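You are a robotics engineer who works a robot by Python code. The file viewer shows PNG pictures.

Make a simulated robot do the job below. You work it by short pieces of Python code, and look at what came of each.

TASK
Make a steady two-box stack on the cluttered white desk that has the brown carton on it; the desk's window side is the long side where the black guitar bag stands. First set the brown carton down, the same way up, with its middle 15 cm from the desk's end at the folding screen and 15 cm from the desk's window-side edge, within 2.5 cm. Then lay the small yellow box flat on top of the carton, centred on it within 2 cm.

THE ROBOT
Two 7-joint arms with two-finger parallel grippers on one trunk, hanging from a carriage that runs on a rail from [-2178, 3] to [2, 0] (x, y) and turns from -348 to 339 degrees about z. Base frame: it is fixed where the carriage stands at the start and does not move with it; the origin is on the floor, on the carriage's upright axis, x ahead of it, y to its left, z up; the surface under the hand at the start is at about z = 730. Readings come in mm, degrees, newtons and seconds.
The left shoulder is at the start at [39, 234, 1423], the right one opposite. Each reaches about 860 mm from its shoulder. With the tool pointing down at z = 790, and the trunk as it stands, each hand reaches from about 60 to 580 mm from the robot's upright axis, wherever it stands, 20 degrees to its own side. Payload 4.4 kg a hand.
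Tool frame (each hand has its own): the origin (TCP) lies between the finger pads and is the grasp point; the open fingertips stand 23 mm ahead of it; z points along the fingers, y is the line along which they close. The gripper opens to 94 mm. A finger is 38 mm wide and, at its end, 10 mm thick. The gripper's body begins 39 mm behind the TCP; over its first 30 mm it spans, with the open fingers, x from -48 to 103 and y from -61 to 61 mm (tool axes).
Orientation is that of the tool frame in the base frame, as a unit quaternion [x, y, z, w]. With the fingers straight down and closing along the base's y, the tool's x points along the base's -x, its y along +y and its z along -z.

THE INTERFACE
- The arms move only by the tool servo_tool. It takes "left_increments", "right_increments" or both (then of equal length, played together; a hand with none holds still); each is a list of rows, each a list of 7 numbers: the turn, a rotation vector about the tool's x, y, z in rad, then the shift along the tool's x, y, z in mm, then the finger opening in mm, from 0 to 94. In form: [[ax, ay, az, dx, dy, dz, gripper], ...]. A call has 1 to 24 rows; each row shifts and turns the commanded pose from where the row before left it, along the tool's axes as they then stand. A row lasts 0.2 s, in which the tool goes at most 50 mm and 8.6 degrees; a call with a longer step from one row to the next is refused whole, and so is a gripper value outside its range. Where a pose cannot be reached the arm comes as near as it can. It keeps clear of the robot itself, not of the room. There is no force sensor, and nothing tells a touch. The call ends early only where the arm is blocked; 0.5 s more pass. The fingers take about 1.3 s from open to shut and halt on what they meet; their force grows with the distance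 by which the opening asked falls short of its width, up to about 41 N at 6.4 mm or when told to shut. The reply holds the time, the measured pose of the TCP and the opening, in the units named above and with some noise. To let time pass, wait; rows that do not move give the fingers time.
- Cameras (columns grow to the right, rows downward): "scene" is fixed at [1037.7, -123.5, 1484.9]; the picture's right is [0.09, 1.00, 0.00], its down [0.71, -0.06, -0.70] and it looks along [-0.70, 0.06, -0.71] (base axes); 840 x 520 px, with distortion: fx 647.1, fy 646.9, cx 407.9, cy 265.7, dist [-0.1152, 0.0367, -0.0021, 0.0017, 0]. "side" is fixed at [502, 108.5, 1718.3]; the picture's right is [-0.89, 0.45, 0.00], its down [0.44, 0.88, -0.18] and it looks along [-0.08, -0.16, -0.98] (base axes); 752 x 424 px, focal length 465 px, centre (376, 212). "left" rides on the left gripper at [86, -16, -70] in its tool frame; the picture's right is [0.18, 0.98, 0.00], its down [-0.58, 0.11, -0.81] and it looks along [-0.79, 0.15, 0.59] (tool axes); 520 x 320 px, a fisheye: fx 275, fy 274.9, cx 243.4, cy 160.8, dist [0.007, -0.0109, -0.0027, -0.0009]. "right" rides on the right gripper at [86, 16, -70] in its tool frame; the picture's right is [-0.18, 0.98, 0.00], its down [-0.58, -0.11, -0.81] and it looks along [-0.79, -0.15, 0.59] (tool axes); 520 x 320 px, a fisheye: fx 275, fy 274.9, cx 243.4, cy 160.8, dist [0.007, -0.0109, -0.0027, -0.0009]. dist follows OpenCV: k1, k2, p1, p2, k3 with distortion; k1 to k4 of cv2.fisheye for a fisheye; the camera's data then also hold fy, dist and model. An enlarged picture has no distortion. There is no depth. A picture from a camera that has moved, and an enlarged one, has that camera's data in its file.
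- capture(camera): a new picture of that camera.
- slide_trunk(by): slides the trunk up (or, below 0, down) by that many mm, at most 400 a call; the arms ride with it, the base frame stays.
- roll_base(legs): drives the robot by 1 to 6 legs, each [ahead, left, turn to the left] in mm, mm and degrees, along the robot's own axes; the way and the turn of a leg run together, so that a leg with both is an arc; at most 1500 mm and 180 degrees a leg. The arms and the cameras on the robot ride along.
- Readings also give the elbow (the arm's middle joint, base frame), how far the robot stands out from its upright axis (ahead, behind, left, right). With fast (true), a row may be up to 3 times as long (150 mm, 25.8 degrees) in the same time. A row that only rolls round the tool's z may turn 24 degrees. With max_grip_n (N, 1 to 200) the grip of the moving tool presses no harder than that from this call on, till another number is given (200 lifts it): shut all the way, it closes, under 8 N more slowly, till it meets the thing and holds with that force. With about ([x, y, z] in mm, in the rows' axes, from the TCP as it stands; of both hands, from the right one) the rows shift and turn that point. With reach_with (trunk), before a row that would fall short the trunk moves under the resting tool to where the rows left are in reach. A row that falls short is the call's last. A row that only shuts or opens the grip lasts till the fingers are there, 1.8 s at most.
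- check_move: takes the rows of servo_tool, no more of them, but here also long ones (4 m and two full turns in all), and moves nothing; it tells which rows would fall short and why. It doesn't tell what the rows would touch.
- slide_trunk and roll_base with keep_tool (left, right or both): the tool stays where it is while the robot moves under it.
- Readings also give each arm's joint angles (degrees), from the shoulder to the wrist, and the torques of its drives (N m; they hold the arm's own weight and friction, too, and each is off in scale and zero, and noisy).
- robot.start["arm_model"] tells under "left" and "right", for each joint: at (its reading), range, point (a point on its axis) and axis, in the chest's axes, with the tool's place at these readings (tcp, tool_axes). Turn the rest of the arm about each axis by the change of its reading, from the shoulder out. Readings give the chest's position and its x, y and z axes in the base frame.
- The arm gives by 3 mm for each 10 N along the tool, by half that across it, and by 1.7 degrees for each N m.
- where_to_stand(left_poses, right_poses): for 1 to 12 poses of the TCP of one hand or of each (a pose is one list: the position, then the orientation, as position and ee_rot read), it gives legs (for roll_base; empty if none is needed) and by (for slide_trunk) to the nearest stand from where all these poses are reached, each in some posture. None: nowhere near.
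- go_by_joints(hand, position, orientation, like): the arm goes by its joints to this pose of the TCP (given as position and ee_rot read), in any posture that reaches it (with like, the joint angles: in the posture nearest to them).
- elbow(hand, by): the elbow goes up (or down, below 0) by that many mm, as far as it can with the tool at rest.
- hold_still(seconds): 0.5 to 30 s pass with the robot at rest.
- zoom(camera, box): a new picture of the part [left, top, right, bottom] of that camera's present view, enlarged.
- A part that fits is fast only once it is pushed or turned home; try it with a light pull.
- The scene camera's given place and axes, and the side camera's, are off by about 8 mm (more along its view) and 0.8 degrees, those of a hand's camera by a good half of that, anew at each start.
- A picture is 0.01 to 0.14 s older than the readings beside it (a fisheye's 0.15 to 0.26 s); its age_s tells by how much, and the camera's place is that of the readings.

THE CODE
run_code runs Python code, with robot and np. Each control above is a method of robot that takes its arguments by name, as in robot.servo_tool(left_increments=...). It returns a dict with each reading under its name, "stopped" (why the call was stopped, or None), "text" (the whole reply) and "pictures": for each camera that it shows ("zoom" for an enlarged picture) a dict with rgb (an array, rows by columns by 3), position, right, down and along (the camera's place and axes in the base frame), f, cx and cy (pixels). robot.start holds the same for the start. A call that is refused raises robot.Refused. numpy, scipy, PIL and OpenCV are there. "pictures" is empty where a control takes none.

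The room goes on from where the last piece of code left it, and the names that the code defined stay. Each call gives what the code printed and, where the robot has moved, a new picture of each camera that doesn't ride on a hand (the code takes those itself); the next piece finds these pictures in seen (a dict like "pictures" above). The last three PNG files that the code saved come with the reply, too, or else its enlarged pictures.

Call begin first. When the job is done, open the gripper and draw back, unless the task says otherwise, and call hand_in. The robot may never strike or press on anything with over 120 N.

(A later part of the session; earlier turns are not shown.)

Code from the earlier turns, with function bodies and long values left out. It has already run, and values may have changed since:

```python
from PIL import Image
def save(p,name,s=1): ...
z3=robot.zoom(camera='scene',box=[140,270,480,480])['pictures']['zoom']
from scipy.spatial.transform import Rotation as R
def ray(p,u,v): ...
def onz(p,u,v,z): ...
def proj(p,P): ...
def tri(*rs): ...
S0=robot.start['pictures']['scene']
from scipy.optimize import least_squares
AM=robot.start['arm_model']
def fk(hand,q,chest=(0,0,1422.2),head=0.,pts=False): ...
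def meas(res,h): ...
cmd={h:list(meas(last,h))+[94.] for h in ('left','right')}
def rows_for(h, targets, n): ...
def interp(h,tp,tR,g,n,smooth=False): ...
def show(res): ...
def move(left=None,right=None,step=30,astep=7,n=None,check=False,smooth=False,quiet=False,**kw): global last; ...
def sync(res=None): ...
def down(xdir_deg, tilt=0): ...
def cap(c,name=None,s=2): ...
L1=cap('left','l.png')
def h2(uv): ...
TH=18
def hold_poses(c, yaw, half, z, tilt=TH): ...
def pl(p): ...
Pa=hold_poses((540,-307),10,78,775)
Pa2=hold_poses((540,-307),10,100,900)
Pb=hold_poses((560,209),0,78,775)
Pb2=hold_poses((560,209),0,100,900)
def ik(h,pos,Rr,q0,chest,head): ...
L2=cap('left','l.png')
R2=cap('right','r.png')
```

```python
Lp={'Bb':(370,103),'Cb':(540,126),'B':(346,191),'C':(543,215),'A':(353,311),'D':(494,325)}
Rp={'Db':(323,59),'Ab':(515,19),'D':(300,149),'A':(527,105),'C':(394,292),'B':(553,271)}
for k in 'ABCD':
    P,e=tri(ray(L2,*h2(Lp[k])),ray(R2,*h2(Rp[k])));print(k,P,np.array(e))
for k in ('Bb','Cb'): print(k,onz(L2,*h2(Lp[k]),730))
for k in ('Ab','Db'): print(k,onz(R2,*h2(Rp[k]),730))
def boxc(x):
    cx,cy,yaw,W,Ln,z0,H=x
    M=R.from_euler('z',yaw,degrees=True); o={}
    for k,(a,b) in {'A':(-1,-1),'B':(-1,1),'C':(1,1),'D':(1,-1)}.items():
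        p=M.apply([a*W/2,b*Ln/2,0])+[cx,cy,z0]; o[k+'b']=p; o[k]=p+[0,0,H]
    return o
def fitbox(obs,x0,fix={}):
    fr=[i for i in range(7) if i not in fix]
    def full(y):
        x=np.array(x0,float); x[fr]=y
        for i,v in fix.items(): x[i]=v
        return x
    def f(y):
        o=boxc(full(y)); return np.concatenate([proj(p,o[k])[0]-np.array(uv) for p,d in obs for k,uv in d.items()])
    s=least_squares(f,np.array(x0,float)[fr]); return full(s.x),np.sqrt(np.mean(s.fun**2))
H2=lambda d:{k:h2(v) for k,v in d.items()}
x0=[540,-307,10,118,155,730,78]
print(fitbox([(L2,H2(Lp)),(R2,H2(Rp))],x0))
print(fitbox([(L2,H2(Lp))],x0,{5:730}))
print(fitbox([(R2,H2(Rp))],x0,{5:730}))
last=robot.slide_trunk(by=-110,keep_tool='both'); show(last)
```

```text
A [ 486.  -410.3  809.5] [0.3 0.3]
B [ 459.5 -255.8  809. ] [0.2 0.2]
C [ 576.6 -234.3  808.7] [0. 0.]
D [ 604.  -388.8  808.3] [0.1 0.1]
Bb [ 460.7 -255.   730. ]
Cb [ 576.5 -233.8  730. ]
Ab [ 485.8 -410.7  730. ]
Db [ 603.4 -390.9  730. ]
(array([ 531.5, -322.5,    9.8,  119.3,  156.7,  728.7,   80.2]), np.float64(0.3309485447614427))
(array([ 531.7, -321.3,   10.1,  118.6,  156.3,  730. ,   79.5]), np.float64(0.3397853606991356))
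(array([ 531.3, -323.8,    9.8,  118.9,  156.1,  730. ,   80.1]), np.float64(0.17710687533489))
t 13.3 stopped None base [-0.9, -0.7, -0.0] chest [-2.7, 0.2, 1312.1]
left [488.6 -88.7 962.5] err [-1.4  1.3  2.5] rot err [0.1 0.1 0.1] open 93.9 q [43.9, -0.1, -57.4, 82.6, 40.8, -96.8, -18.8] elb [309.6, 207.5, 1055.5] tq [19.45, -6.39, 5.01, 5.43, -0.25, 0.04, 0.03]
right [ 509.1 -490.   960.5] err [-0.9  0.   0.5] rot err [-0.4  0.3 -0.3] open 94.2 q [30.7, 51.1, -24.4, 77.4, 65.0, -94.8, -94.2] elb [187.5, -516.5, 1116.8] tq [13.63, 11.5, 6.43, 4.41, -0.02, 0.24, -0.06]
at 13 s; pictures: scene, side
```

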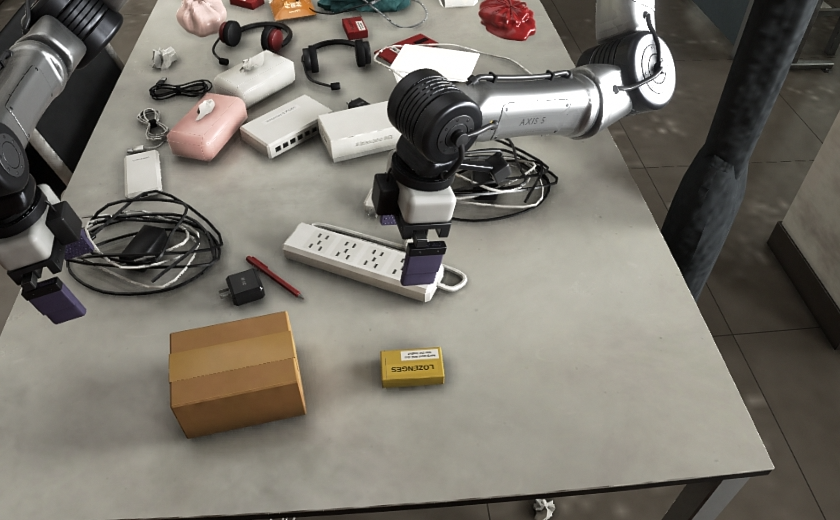

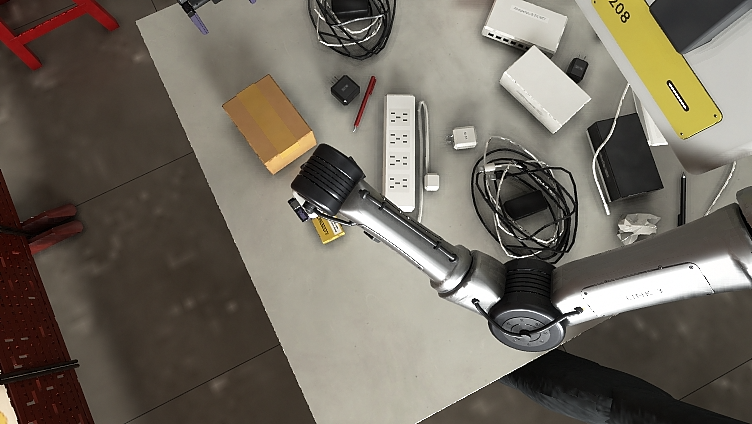

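```python
CC=np.array([531.5,-322.5]); YAW=9.9; HALF=78.3
sync()
P=hold_poses(CC,YAW,HALF+45,935)
move(left=(*P['left'],64),right=(*P['right'],64))
last=robot.slide_trunk(by=-110); sync(); show(last)
P=hold_poses(CC,YAW,HALF+30,825)
move(left=(*P['left'],64),right=(*P['right'],64),step=15)
# check the entire carry
seq=[hold_poses(CC,YAW,HALF+30,775),hold_poses(CC,YAW,HALF-3,775),hold_poses(CC,YAW,HALF-3,835),hold_poses((560,209),0,HALF-3,835),hold_poses((560,209),0,HALF-3,775),hold_poses((560,209),0,HALF+30,775),hold_poses((560,209),0,HALF+30,900)]
print(robot.check_move(**{h+'_increments':rows_for(h,[(*S[h],64) for S in seq],0) for h in ('left','right')})['text'])
L3=cap('left','l.png');R3=cap('right','r.png')
```

```text
t 14.8 stopped None base [-0.9, -0.7, -0.0] chest [-2.7, 0.3, 1312.2]
left [ 506.5 -176.5  949.6] err [ 0.5 -0.3 -1.4] rot err [-0.   0.   0.1] open 63.9 q [45.6, -10.7, -57.0, 66.6, 39.3, -83.9, -22.1] elb [311.3, 140.2, 1069.0] tq [19.19, -8.45, 3.8, 6.55, -0.15, 0.15, 0.08]
right [ 556.4 -467.9  950. ] err [-0.6  0.9 -1. ] rot err [0.2 0.  0. ] open 64.2 q [39.9, 43.0, -26.1, 61.4, 66.7, -95.7, -101.3] elb [242.3, -480.2, 1114.3] tq [16.42, 9.84, 5.3, 4.94, 0.26, 0.16, -0.01]
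t 16.7 stopped None base [-0.9, -0.7, -0.0] chest [-0.9, -0.4, 1206.1]
left [ 507.9 -176.   841. ] err [0. 0. 0.] rot err [0. 0. 0.] open 63.9 q [45.5, -10.7, -57.1, 66.3, 39.4, -83.5, -22.2] elb [308.3, 141.8, 962.6] tq [19.28, -9.41, 3.74, 6.01, -0.16, 0.24, 0.05]
right [ 559.7 -468.2  841.1] err [0. 0. 0.] rot err [0. 0. 0.] open 64.2 q [40.0, 42.9, -26.3, 60.9, 66.6, -95.4, -101.6] elb [242.4, -479.6, 1004.9] tq [16.07, 8.84, 4.94, 4.93, 0.11, 0.19, -0.05]
t 18.3 stopped None base [-0.9, -0.7, -0.0] chest [-1.2, -0.2, 1206.0]
left [ 507.1 -190.9  839.9] err [-1.5  0.1 -1.1] rot err [-0.1  0.2  0. ] open 63.9 q [46.3, -13.0, -57.3, 62.9, 39.0, -82.3, -22.4] elb [308.8, 121.8, 973.5] tq [19.83, -9.22, 3.77, 6.12, -0.15, 0.11, 0.08]
right [ 552.1 -453.8  840.6] err [-2.3  0.2 -0.4] rot err [ 0.1 -0.1  0. ] open 64.2 q [37.9, 43.2, -25.9, 65.2, 66.9, -95.5, -98.5] elb [232.5, -481.0, 1002.8] tq [15.4, 9.24, 5.32, 5.04, 0.16, 0.09, -0.01]
every row is in reach
at 18 s; pictures: scene, side, l.png, r.png
```

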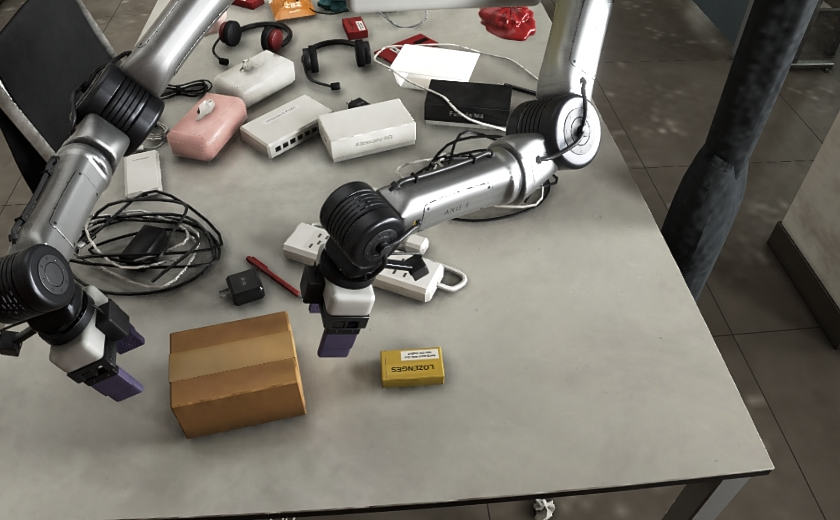

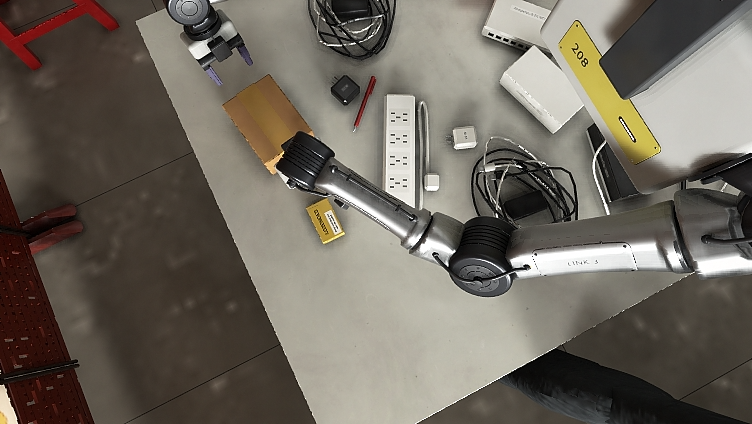

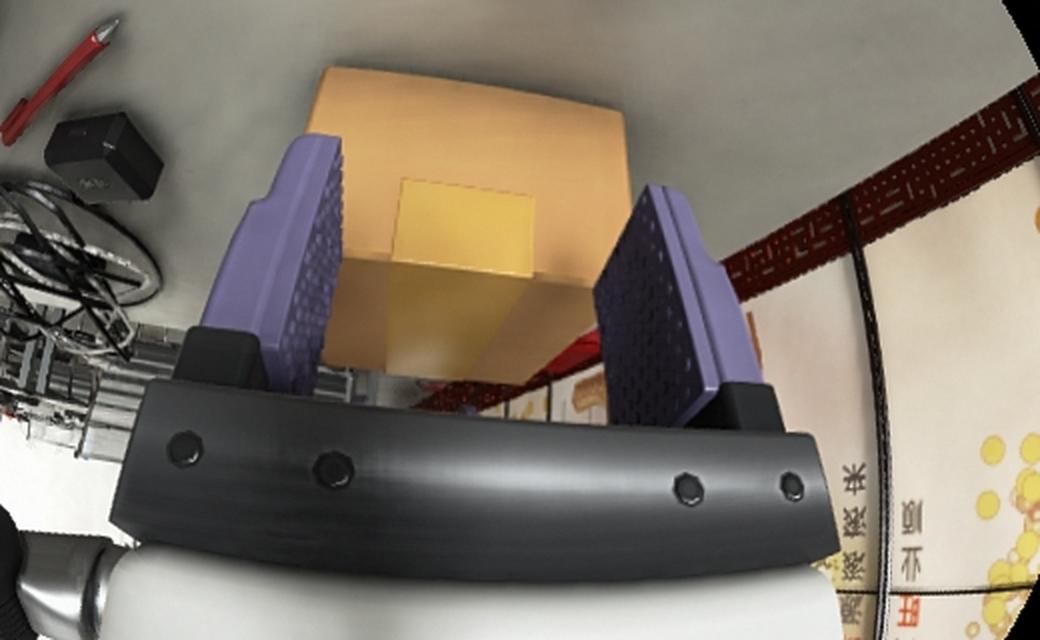

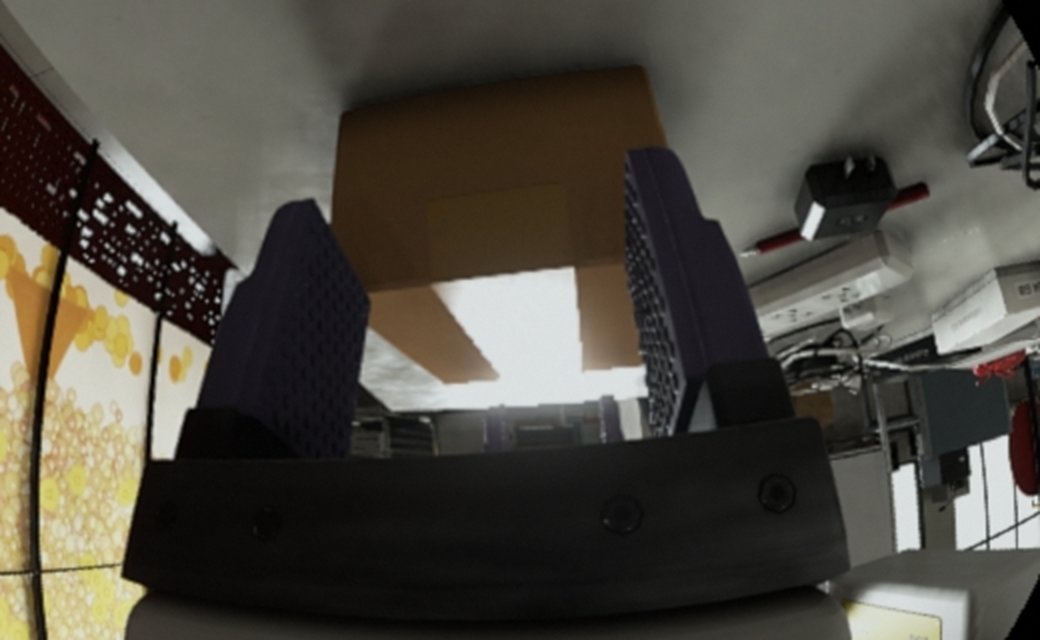

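```python
ZC=776
P=hold_poses(CC,YAW,HALF+22,ZC)
move(left=(*P['left'],64),right=(*P['right'],64),step=10)
P=hold_poses(CC,YAW,HALF+4,ZC)
move(left=(*P['left'],64),right=(*P['right'],64),step=4)
def gap(res):
    cp={h:meas(res,h)[0]+meas(res,h)[1].apply([-19,0,23]) for h in ('left','right')}
    cc={h:cmd[h][0]+cmd[h][1].apply([-19,0,23]) for h in ('left','right')}
    print('contacts',cp['left'],cp['right'],'mid',(cp['left']+cp['right'])/2,'dist %.1f cmd %.1f'%(np.linalg.norm(cp['left']-cp['right']),np.linalg.norm(cc['left']-cc['right'])))
gap(last); free=last
L3=cap('left','l.png');R3=cap('right','r.png')
save(robot.zoom(camera='scene',box=[80,280,400,470])['pictures']['zoom'],'z.png')
```

```text
t 19.8 stopped None base [-0.9, -0.7, -0.0] chest [-1.3, -0.2, 1206.0]
left [ 507.2 -199.7  791.3] err [-2.7 -0.8 -0.7] rot err [-0.1  0.2  0. ] open 63.9 q [44.8, -15.6, -58.4, 53.3, 37.9, -74.8, -26.0] elb [297.4, 106.9, 966.9] tq [20.38, -10.1, 3.23, 6.33, -0.25, 0.1, 0.14]
right [ 551.8 -444.9  790.2] err [-1.3  1.2 -1.8] rot err [ 0.2  0.  -0. ] open 64.2 q [36.5, 40.1, -27.2, 59.7, 65.0, -90.3, -101.7] elb [237.4, -468.1, 984.2] tq [16.6, 9.33, 4.97, 5.23, 0.16, 0.13, 0.05]
t 21.2 stopped None base [-0.9, -0.7, -0.0] chest [-1.2, -0.3, 1206.0]
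left [ 512.2 -216.5  792.1] err [-0.8  0.1  0.1] rot err [-0.1  0.2  0. ] open 63.9 q [46.5, -19.0, -58.0, 47.3, 38.0, -72.7, -27.2] elb [301.5, 86.6, 979.0] tq [20.21, -10.41, 2.88, 6.44, -0.21, 0.12, 0.14]
right [ 549.  -426.3  791.7] err [-1.   2.1 -0.3] rot err [ 0.1 -0.1 -0.1] open 64.2 q [35.2, 39.8, -27.2, 63.2, 64.7, -90.4, -98.8] elb [229.8, -464.8, 980.5] tq [16.22, 8.58, 5.05, 5.05, 0.24, 0.06, -0.07]
contacts [ 516.5 -241.3  776.1] [ 544.7 -401.5  775.7] mid [ 530.6 -321.4  775.9] dist 162.6 cmd 164.6
at 21 s; pictures: scene, side, l.png, r.png, z.png
```

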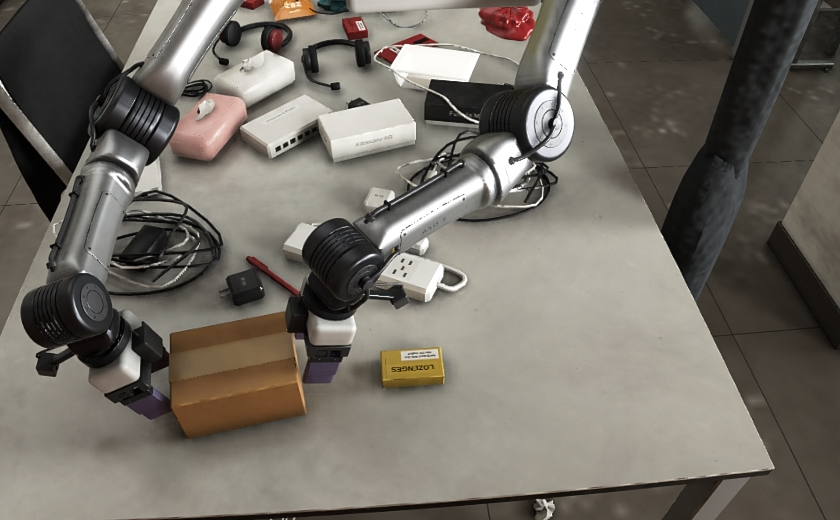

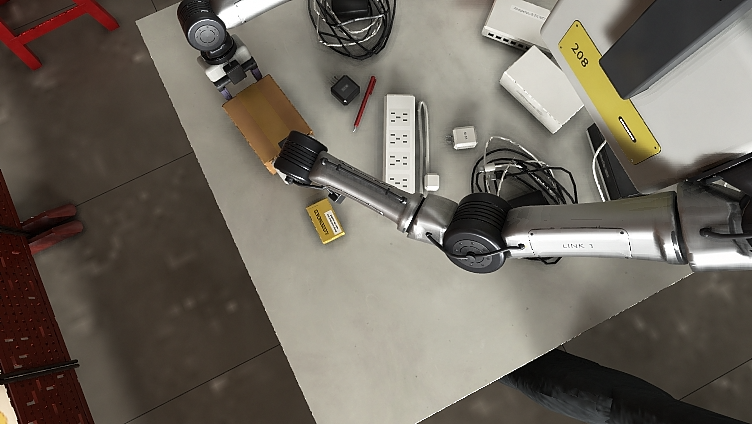

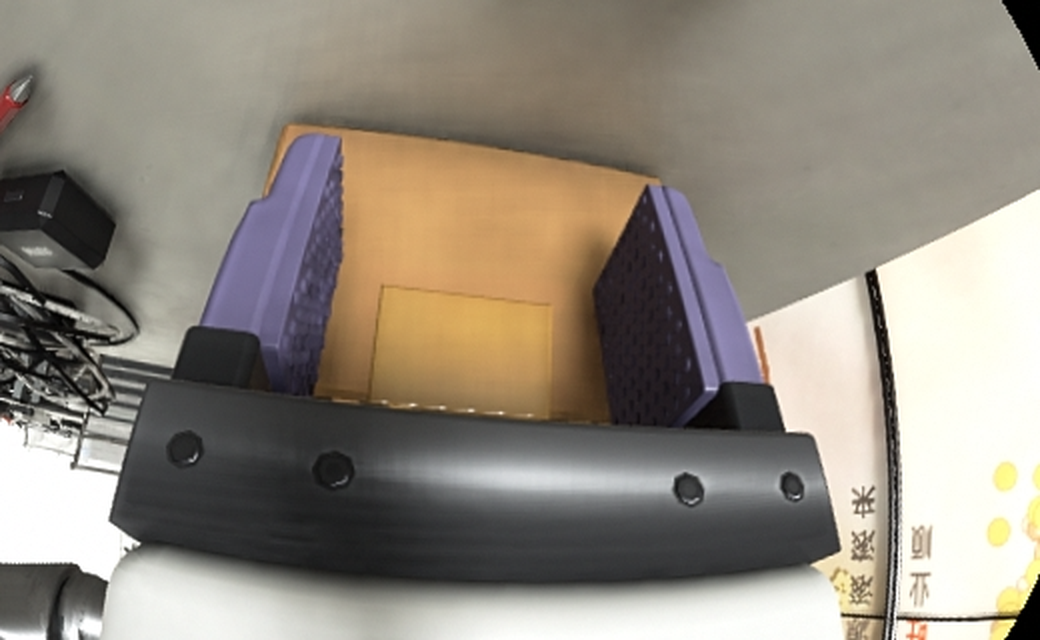

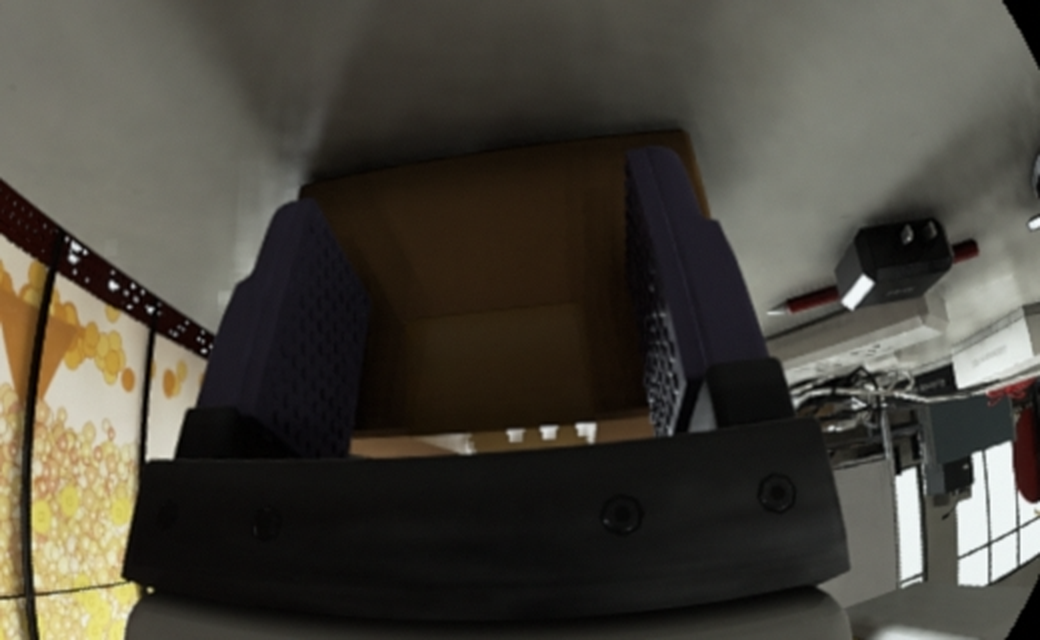

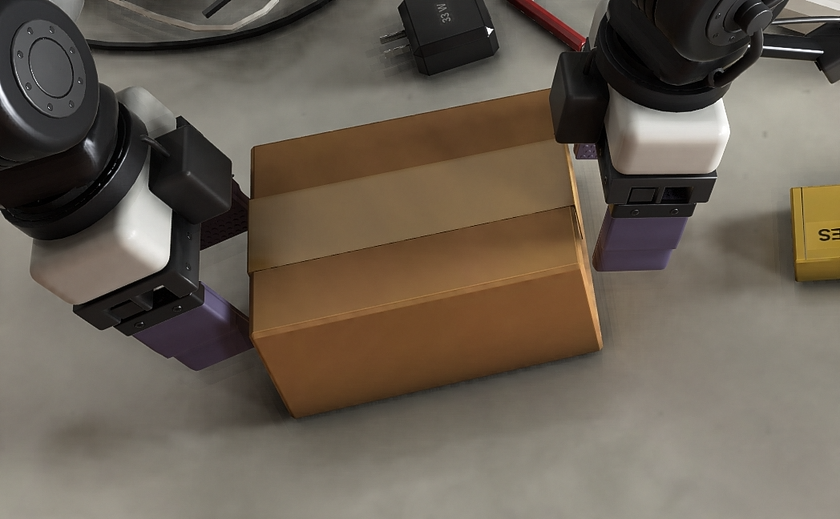

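```python
def jac(h,res):
    q=np.array(res[h+'_joint angles'],float); ch=res['chest position']; hd=res['robot x, y, heading'][2]
    def cp(q):
        p,M=fk(h,q,ch,hd); return p+M@[-19,0,23]
    return np.array([(cp(q+np.eye(7)[i]*0.01)-cp(q))/np.radians(0.01)/1000 for i in range(7)])
def force(res,ref):
    o={}
    for h in ('left','right'):
        dt=np.array(res[h+'_joint torques'])-np.array(ref[h+'_joint torques']); w=np.array([1,1,1.5,1.5,5,5,5])
        o[h]=np.linalg.lstsq(jac(h,res)*w[:,None],dt*w,rcond=None)[0]
    print('F',o)
    return o
for d in (2,0,-2,-3.5):
    P=hold_poses(CC,YAW,HALF+d,ZC)
    res=move(left=(*P['left'],64),right=(*P['right'],64),n=2,quiet=True)
    print(d); gap(res); F=force(res,free)
    if max(np.linalg.norm(F['left']),np.linalg.norm(F['right']))>22: break
show(res)
```

```text
2
contacts [ 516.6 -243.1  775.3] [ 543.2 -402.1  776. ] mid [ 529.9 -322.6  775.6] dist 161.1 cmd 160.6
F {'left': array([-0. , -0.5, -1.3]), 'right': array([-0.1,  0.2, -0.4])}
0
contacts [ 517.  -243.   775.4] [ 543.6 -400.8  774.1] mid [ 530.3 -321.9  774.8] dist 160.1 cmd 156.6
F {'left': array([ 1. , -4.6, -1.8]), 'right': array([-0.4,  3.5, -0.2])}
-2
contacts [ 518.9 -244.5  774.1] [ 542.4 -399.9  775.7] mid [ 530.6 -322.2  774.9] dist 157.2 cmd 152.6
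F {'left': array([  2.1, -10.7,  -1.5]), 'right': array([-1.5,  9.2,  0.1])}
-3.5
contacts [ 518.  -243.6  774.1] [ 542.2 -399.6  775.6] mid [ 530.1 -321.6  774.9] dist 157.8 cmd 149.6
F {'left': array([  1.8, -12.9,  -1. ]), 'right': array([-1.2, 10.2, -0.7])}
t 23.7 stopped None base [-0.9, -0.7, -0.0] chest [-1.2, -0.2, 1206.0]
left [ 513.7 -219.   790.4] err [-0.6  5.  -1.6] rot err [0.6 0.2 0.1] open 63.9 q [47.2, -20.3, -57.9, 44.5, 38.0, -72.2, -27.9] elb [304.3, 78.3, 988.1] tq [20.56, -18.21, 2.98, 9.13, 0.78, 1.96, 0.14]
right [ 546.5 -424.3  791.8] err [-2.2 -3.3 -0.2] rot err [-0.3 -0.1  0.1] open 64.2 q [34.7, 40.0, -27.2, 64.6, 64.4, -90.5, -97.8] elb [231.4, -465.7, 977.2] tq [15.05, 2.23, 3.25, 7.95, 1.85, -0.07, 0.1]
at 24 s; pictures: scene, side
```

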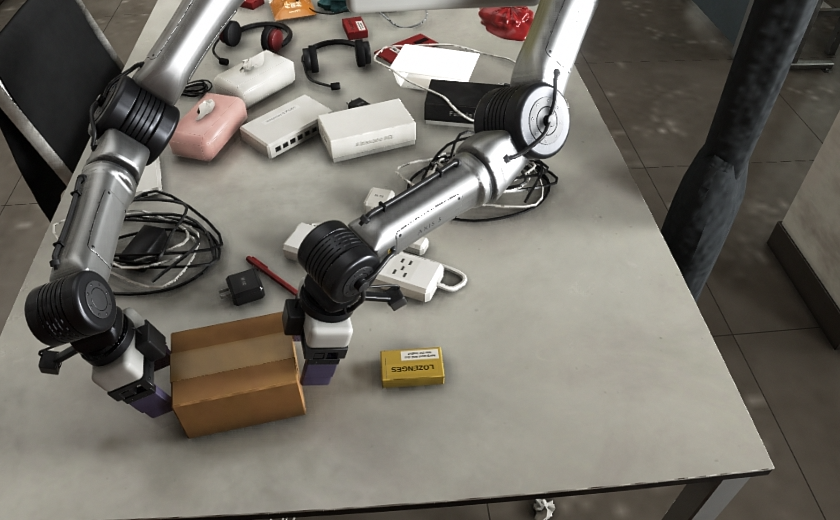

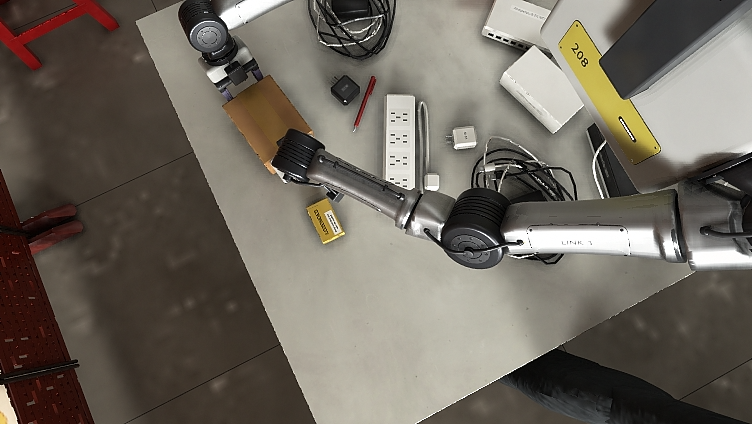

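```python
DQ=-6
P=hold_poses(CC,YAW,HALF+DQ,ZC)
res=move(left=(*P['left'],64),right=(*P['right'],64),n=2,quiet=True); gap(res); force(res,free); sq=res
L4=cap('left');R4=cap('right')
P=hold_poses(CC,YAW,HALF+DQ,ZC+15)
res=move(left=(*P['left'],64),right=(*P['right'],64),n=5,smooth=True); gap(res); force(res,free)
L5=cap('left');R5=cap('right')
Image.fromarray(np.vstack([np.hstack([L4['rgb'],R4['rgb']]),np.hstack([L5['rgb'],R5['rgb']])])).save('l.png')
save(robot.zoom(camera='scene',box=[80,280,400,470])['pictures']['zoom'],'z.png')
```

```text
contacts [ 518.2 -243.8  773.5] [ 543.3 -400.8  776.9] mid [ 530.7 -322.3  775.2] dist 159.0 cmd 144.6
F {'left': array([  4.1, -19.2,  -2.1]), 'right': array([-2.3, 15.5,  0.8])}
t 25.8 stopped None base [-0.9, -0.7, -0.0] chest [-1.3, -0.1, 1206.0]
left [ 514.6 -220.2  803.6] err [-0.1  6.3 -3.4] rot err [1.  0.3 0. ] open 63.9 q [47.8, -19.9, -57.7, 46.7, 37.9, -74.6, -26.7] elb [305.4, 82.2, 986.2] tq [21.64, -20.28, 3.57, 10.48, 1.21, 3.01, 0.25]
right [ 547.3 -424.8  807.4] err [-1.  -6.3  0.4] rot err [-0.7 -0.1 -0.1] open 64.2 q [34.9, 40.9, -26.9, 67.1, 64.6, -92.1, -96.1] elb [228.2, -469.8, 986.3] tq [14.39, -1.03, 3.28, 9.55, 3.11, -0.22, 0.16]
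contacts [ 518.8 -244.7  787.1] [ 543.1 -400.2  791.1] mid [ 530.9 -322.5  789.1] dist 157.4 cmd 144.6
F {'left': array([  3.7, -18.2,  -0.2]), 'right': array([-2.8, 16.2,  1.1])}
at 26 s; pictures: scene, side, l.png, z.png
```

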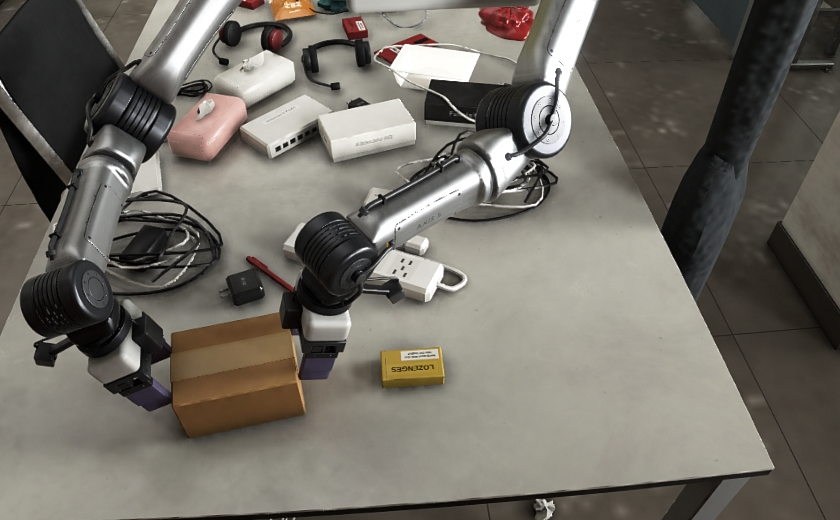

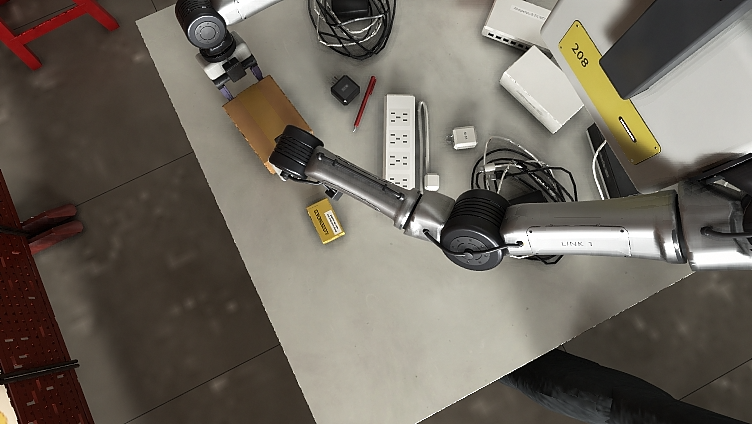

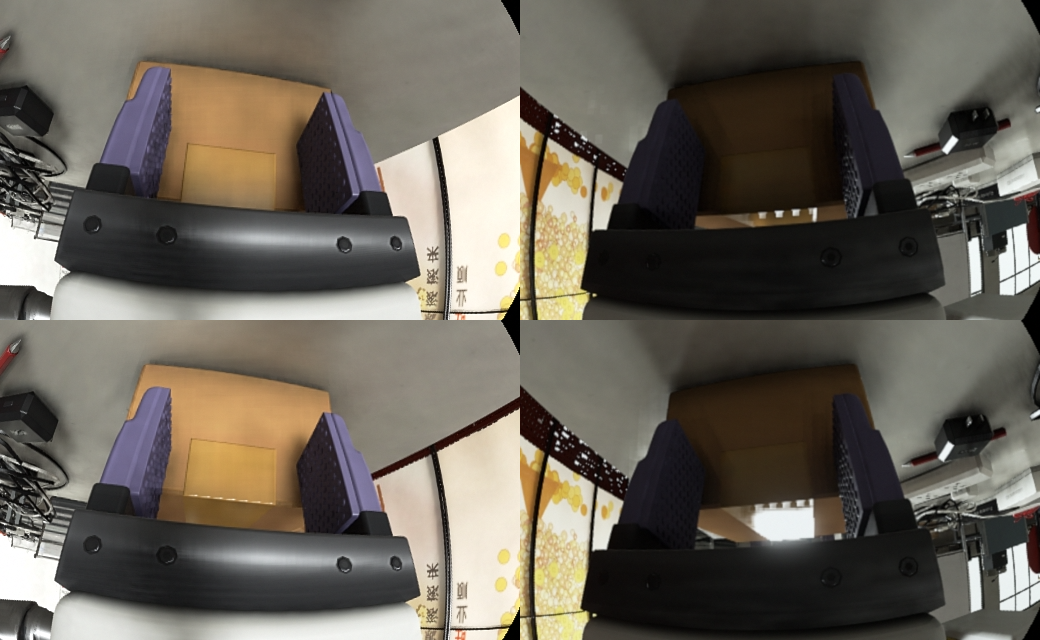

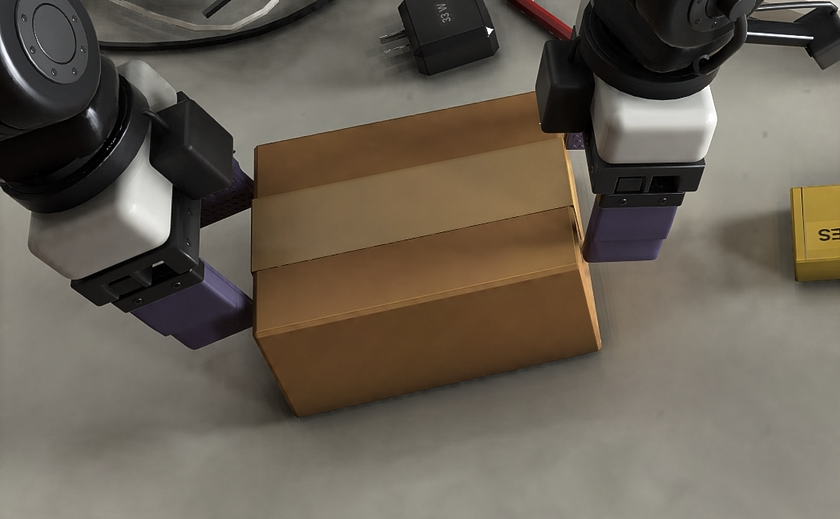

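```python
za=robot.zoom(camera='scene',box=[140,270,480,480])['pictures']['zoom']
res=robot.hold_still(seconds=1); gap(res); force(res,free)
P=hold_poses(CC,YAW,HALF+15,ZC+15)
res=move(left=(*P['left'],64),right=(*P['right'],64),n=5); gap(res); force(res,free)
zb=robot.zoom(camera='scene',box=[140,270,480,480])['pictures']['zoom']
Image.fromarray(np.hstack([z['rgb'][70:440,30:480] for z in (z3,za,zb)])).save('z.png')
zl=robot.zoom(camera='left',box=[270,70,400,220])['pictures']['zoom']; save(zl,'l.png')
zr=robot.zoom(camera='scene',box=[95,340,200,430])['pictures']['zoom']; save(zr,'r.png')
```

```text
contacts [ 518.9 -244.7  787.2] [ 543.  -400.2  791.2] mid [ 530.9 -322.5  789.2] dist 157.4 cmd 144.6
F {'left': array([  4. , -18.8,  -1.3]), 'right': array([-2.8, 16.1,  0.8])}
t 28.3 stopped None base [-0.9, -0.7, -0.0] chest [-1.2, -0.1, 1206.0]
left [ 510.4 -205.5  808.5] err [-0.7  0.3  1.5] rot err [-0.1 -0.1  0.1] open 63.9 q [45.8, -16.5, -57.7, 53.7, 37.7, -76.3, -25.4] elb [301.5, 100.2, 973.7] tq [19.56, -10.42, 2.93, 6.07, -0.1, 0.14, 0.04]
right [ 550.7 -438.   805.2] err [-1.2  1.2 -1.8] rot err [ 0.2 -0.1 -0.1] open 64.2 q [36.0, 40.9, -26.7, 63.5, 65.5, -91.9, -99.0] elb [231.9, -467.6, 984.5] tq [15.85, 9.46, 4.94, 5.7, 0.18, 0.1, 0.04]
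contacts [ 514.8 -230.3  792.6] [ 546.4 -413.1  789.3] mid [ 530.6 -321.7  790.9] dist 185.6 cmd 186.6
F {'left': array([-0.2, -0.7, -1.1]), 'right': array([ 0. , -0.4,  0.2])}
at 28 s; pictures: scene, side, z.png, l.png, r.png
```

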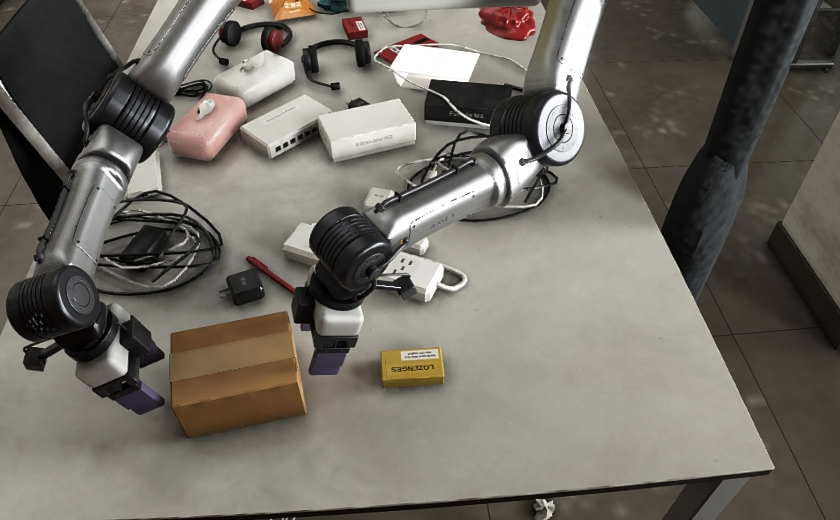

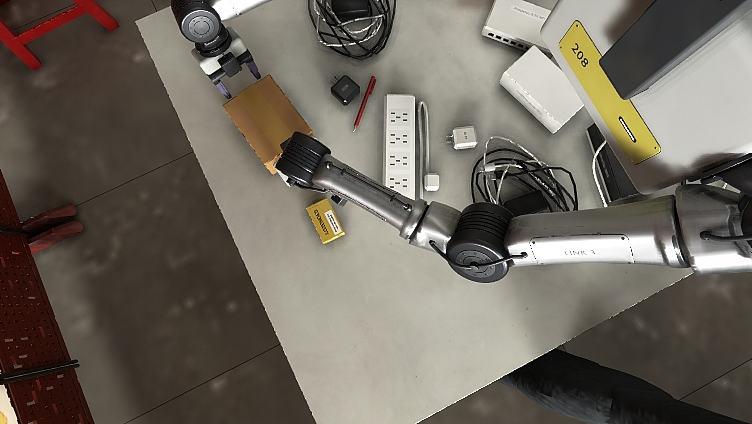

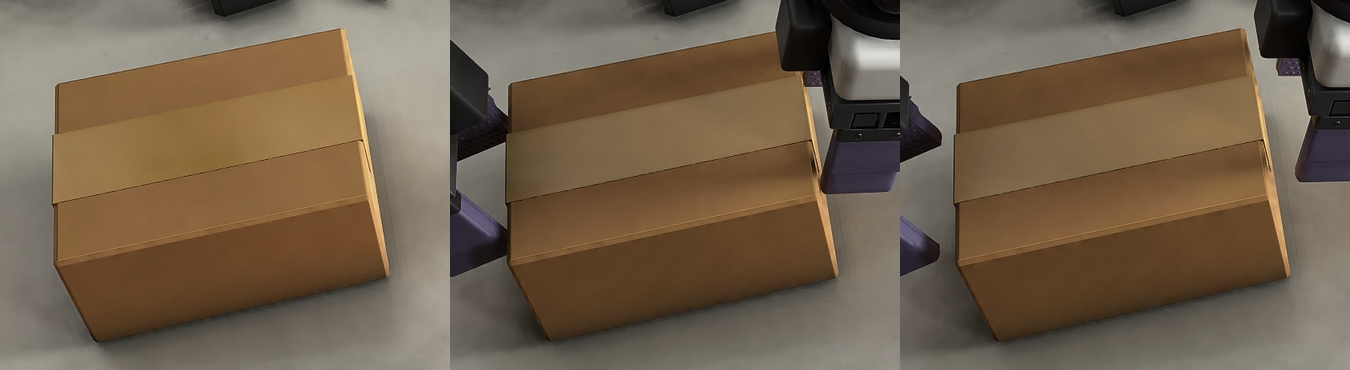

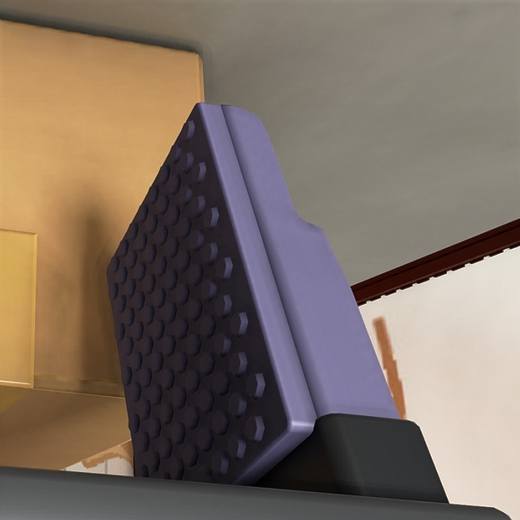

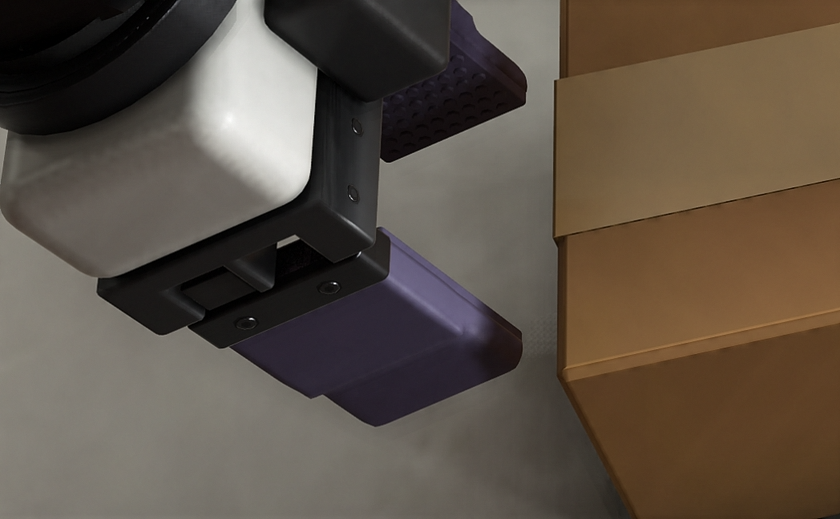

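```python
P=hold_poses(CC,YAW,HALF+40,ZC+15); Q=hold_poses(CC,YAW,HALF+8,766)
res=move(left=(*P['left'],64),right=(*Q['right'],64),n=4,quiet=True); free2=res
for d in (2,-2,-6,-10):
    Q=hold_poses(CC,YAW,HALF+d,766)
    res=move(right=(*Q['right'],64),n=1,quiet=True); print(d,res['time'],res['right_position'],cmd['right'][0],res['right_joint torques']); force(res,free2)
zb=robot.zoom(camera='scene',box=[140,270,480,480])['pictures']['zoom']
Image.fromarray(np.hstack([z['rgb'][70:440,30:480] for z in (z3,zb)])).save('z.png')
```

```text
2 30.0 [547.7, -426.6, 781.3] [ 549.6 -426.4  782. ] [15.65, 8.88, 4.84, 5.53, 0.35, 0.04, -0.01]
F {'left': array([-0.2,  0.7,  0.8]), 'right': array([-0.3,  1.1, -0.3])}
-2 30.6 [546.8, -422.9, 780.1] [ 548.9 -422.5  782. ] [15.88, 8.35, 4.83, 5.76, 0.46, 0.07, -0.08]
F {'left': array([-0.3,  0.7,  0.5]), 'right': array([-0.2,  1.7, -0.1])}
-6 31.3 [547.6, -418.1, 780.6] [ 548.3 -418.5  782. ] [15.32, 7.82, 4.4, 5.35, 0.4, 0.11, -0.01]
F {'left': array([-0.2,  0.8,  0.8]), 'right': array([ 0. ,  2. , -1.7])}
-10 31.9 [545.7, -413.3, 781.8] [ 547.6 -414.6  782. ] [15.28, 7.38, 4.69, 5.85, 0.45, 0.02, 0.07]
F {'left': array([-0.2,  0.6,  0.2]), 'right': array([-0.3,  2.4, -1. ])}
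at 32 s; pictures: scene, side, z.png
```

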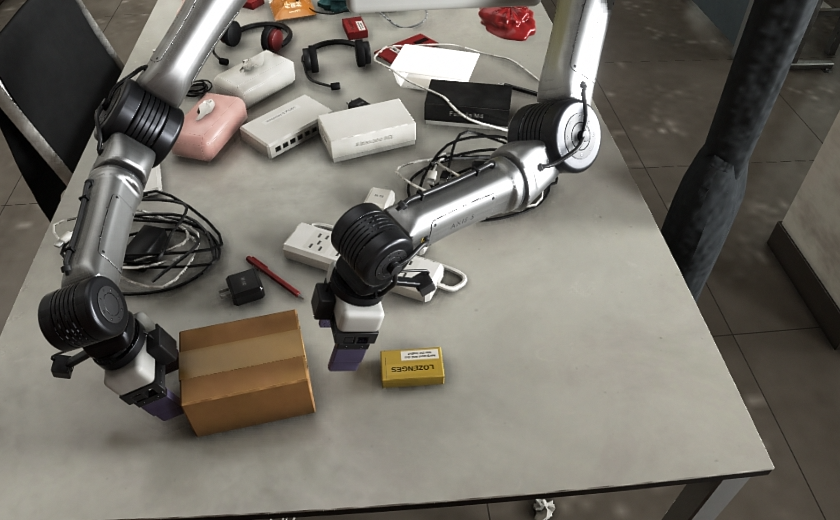

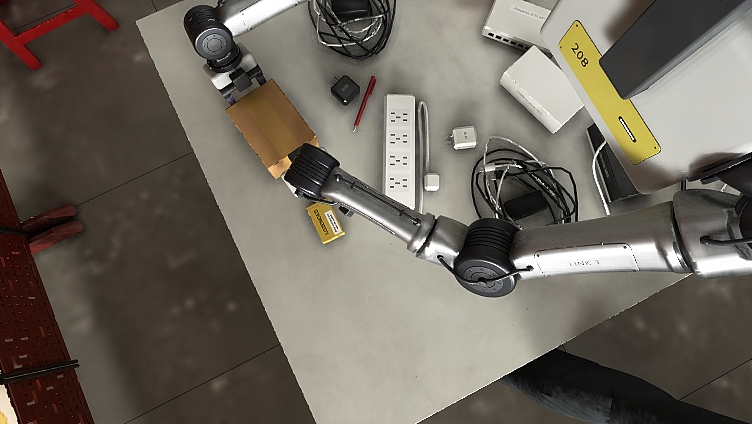

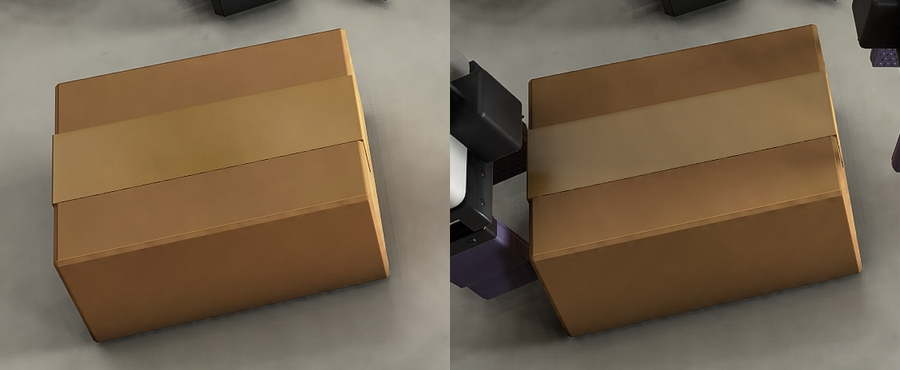

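```python
CC=CC+11*np.array([-np.sin(np.radians(YAW)),np.cos(np.radians(YAW))])
Q=hold_poses(CC,YAW,HALF+25,770)
move(right=(*Q['right'],64),step=10,quiet=True)
P=hold_poses(CC,YAW,HALF+50,890)
move(left=(*P['left'],70),right=(*P['right'],70),step=25)
L6=cap('left','l.png');R6=cap('right','r.png')
PH=40;OP=70
def pad_poses(c,yaw,half,z,ph=PH,op=OP):
    out={}
    for h,s in (('left',1),('right',-1)):
        Rr=down(180+yaw)*R.from_euler('x',s*ph,degrees=True); a=np.radians(90*s+yaw)
        cp=np.array([c[0]+half*np.cos(a),c[1]+half*np.sin(a),z])
        out[h]=(cp-Rr.apply([0,s*op/2,23]),Rr)
    return out
def chk(seq): print(robot.check_move(**{h+'_increments':rows_for(h,[(*S[h],OP) for S in seq],0) for h in ('left','right')})['text'])
seq=[pad_poses(CC,YAW,HALF+70,870),pad_poses(CC,YAW,HALF+15,778),pad_poses(CC,YAW,HALF-5,778),pad_poses(CC,YAW,HALF-5,830),pad_poses((560,209),0,HALF-5,830),pad_poses((560,209),0,HALF-5,778),pad_poses((560,209),0,HALF+30,778),pad_poses((560,209),0,HALF+30,900)]
chk(seq)
```

```text
t 34.4 stopped None base [-0.9, -0.7, -0.0] chest [-1.0, -0.2, 1206.0]
left [ 503.3 -160.9  905.1] err [ 0.1 -0.4 -0.9] rot err [-0.  -0.1 -0.4] open 69.6 q [47.7, -8.8, -54.1, 76.1, 41.2, -93.0, -19.2] elb [323.1, 152.7, 972.0] tq [19.96, -8.01, 4.38, 5.96, -0.06, 0.06, 0.07]
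right [ 553.2 -462.5  905.7] err [-2.8  0.4 -0.3] rot err [ 0.1 -0.2 -0.1] open 69.8 q [41.1, 46.0, -24.2, 70.0, 69.3, -102.2, -95.1] elb [236.6, -494.9, 1021.1] tq [15.52, 10.07, 5.88, 5.17, 0.29, 0.04, 0.04]
every row is in reach
at 34 s; pictures: scene, side, l.png, r.png
```

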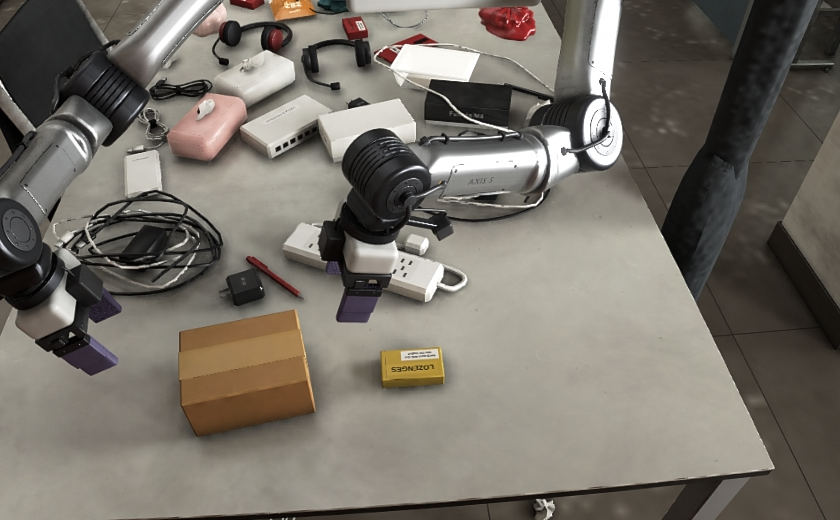

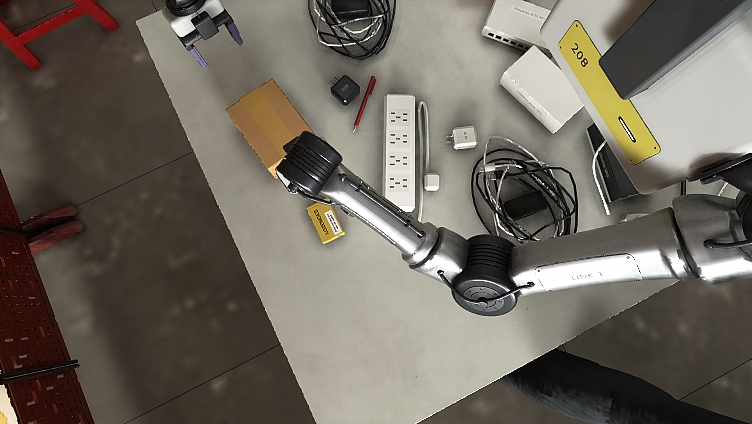

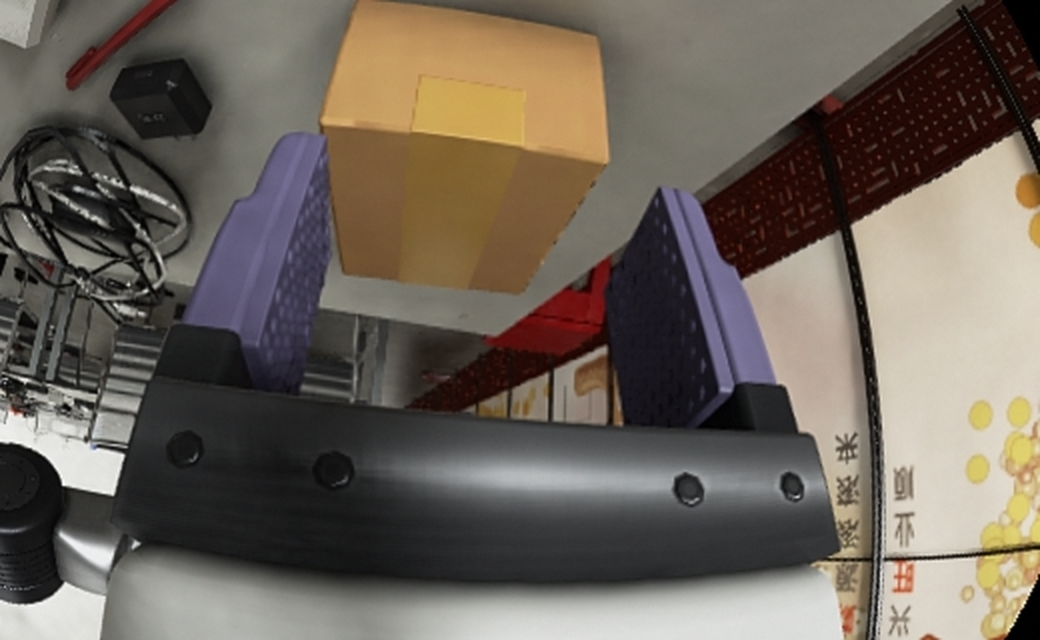

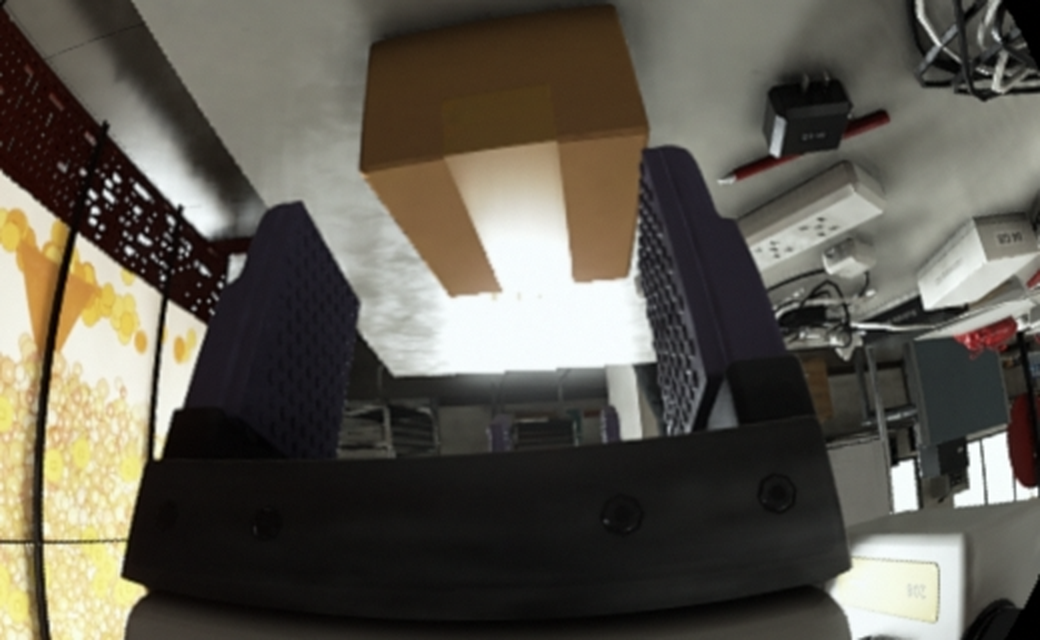

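```python
Lp={'Bb':(358,0),'Cb':(598,36),'B':(320,121),'C':(609,162),'A':(343,274),'D':(524,293)}
Rp={'Db':(371,44),'Ab':(614,4),'D':(360,169),'A':(649,130),'C':(450,297),'B':(628,277)}
x,e=fitbox([(L6,H2(Lp)),(R6,H2(Rp))],x0); print(x,e)
CC=x[:2].copy(); YAW=x[2]
P=pad_poses(CC,YAW,HALF+70,870)
move(left=(*P['left'],OP),right=(*P['right'],OP))
P=pad_poses(CC,YAW,HALF+15,800)
move(left=(*P['left'],OP),right=(*P['right'],OP),step=15)
L7=cap('left','l.png');R7=cap('right','r.png')
save(robot.zoom(camera='scene',box=[80,280,400,470])['pictures']['zoom'],'z.png')
```

```text
[ 528.7 -309.2   10.   119.5  157.4  731.8   78.9] 0.6339286806577985
t 37.7 stopped None base [-0.9, -0.7, -0.0] chest [-1.8, -0.9, 1203.2]
left [ 502.9 -175.   909.4] err [-2.1 -0.  -0.7] rot err [-0.1  0.  -0.3] open 69.6 q [33.6, -12.7, -37.4, 82.7, 35.3, -82.8, 57.1] elb [258.0, 131.5, 916.4] tq [18.32, -10.53, 1.67, 6.82, 0.12, 0.41, 0.02]
right [ 550.4 -442.5  909.3] err [-2.   0.9 -0.8] rot err [0.1 0.1 0.1] open 69.8 q [43.4, 45.2, -25.2, 59.9, 89.3, -104.1, -8.7] elb [247.2, -489.5, 1026.2] tq [17.09, 9.42, 5.15, 4.61, 0.49, -0.04, -0.04]
t 39.5 stopped None base [-0.9, -0.7, -0.0] chest [-1.8, -0.7, 1202.7]
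left [ 513.5 -229.6  839.9] err [-1.1 -0.4 -0.2] rot err [-0.1 -0.  -0.4] open 69.6 q [37.8, -15.6, -45.9, 63.2, 39.1, -65.9, 55.3] elb [272.8, 113.8, 934.3] tq [19.16, -11.28, 2.26, 7.27, 0.09, 0.31, 0.04]
right [ 540.8 -389.7  839.1] err [-2.1 -0.5 -1. ] rot err [0.  0.  0.3] open 69.8 q [36.4, 41.1, -26.1, 63.6, 87.0, -96.4, -7.7] elb [234.4, -469.7, 984.9] tq [16.22, 9.36, 5.46, 5.4, 0.57, -0.03, 0.06]
at 40 s; pictures: scene, side, l.png, r.png, z.png
```

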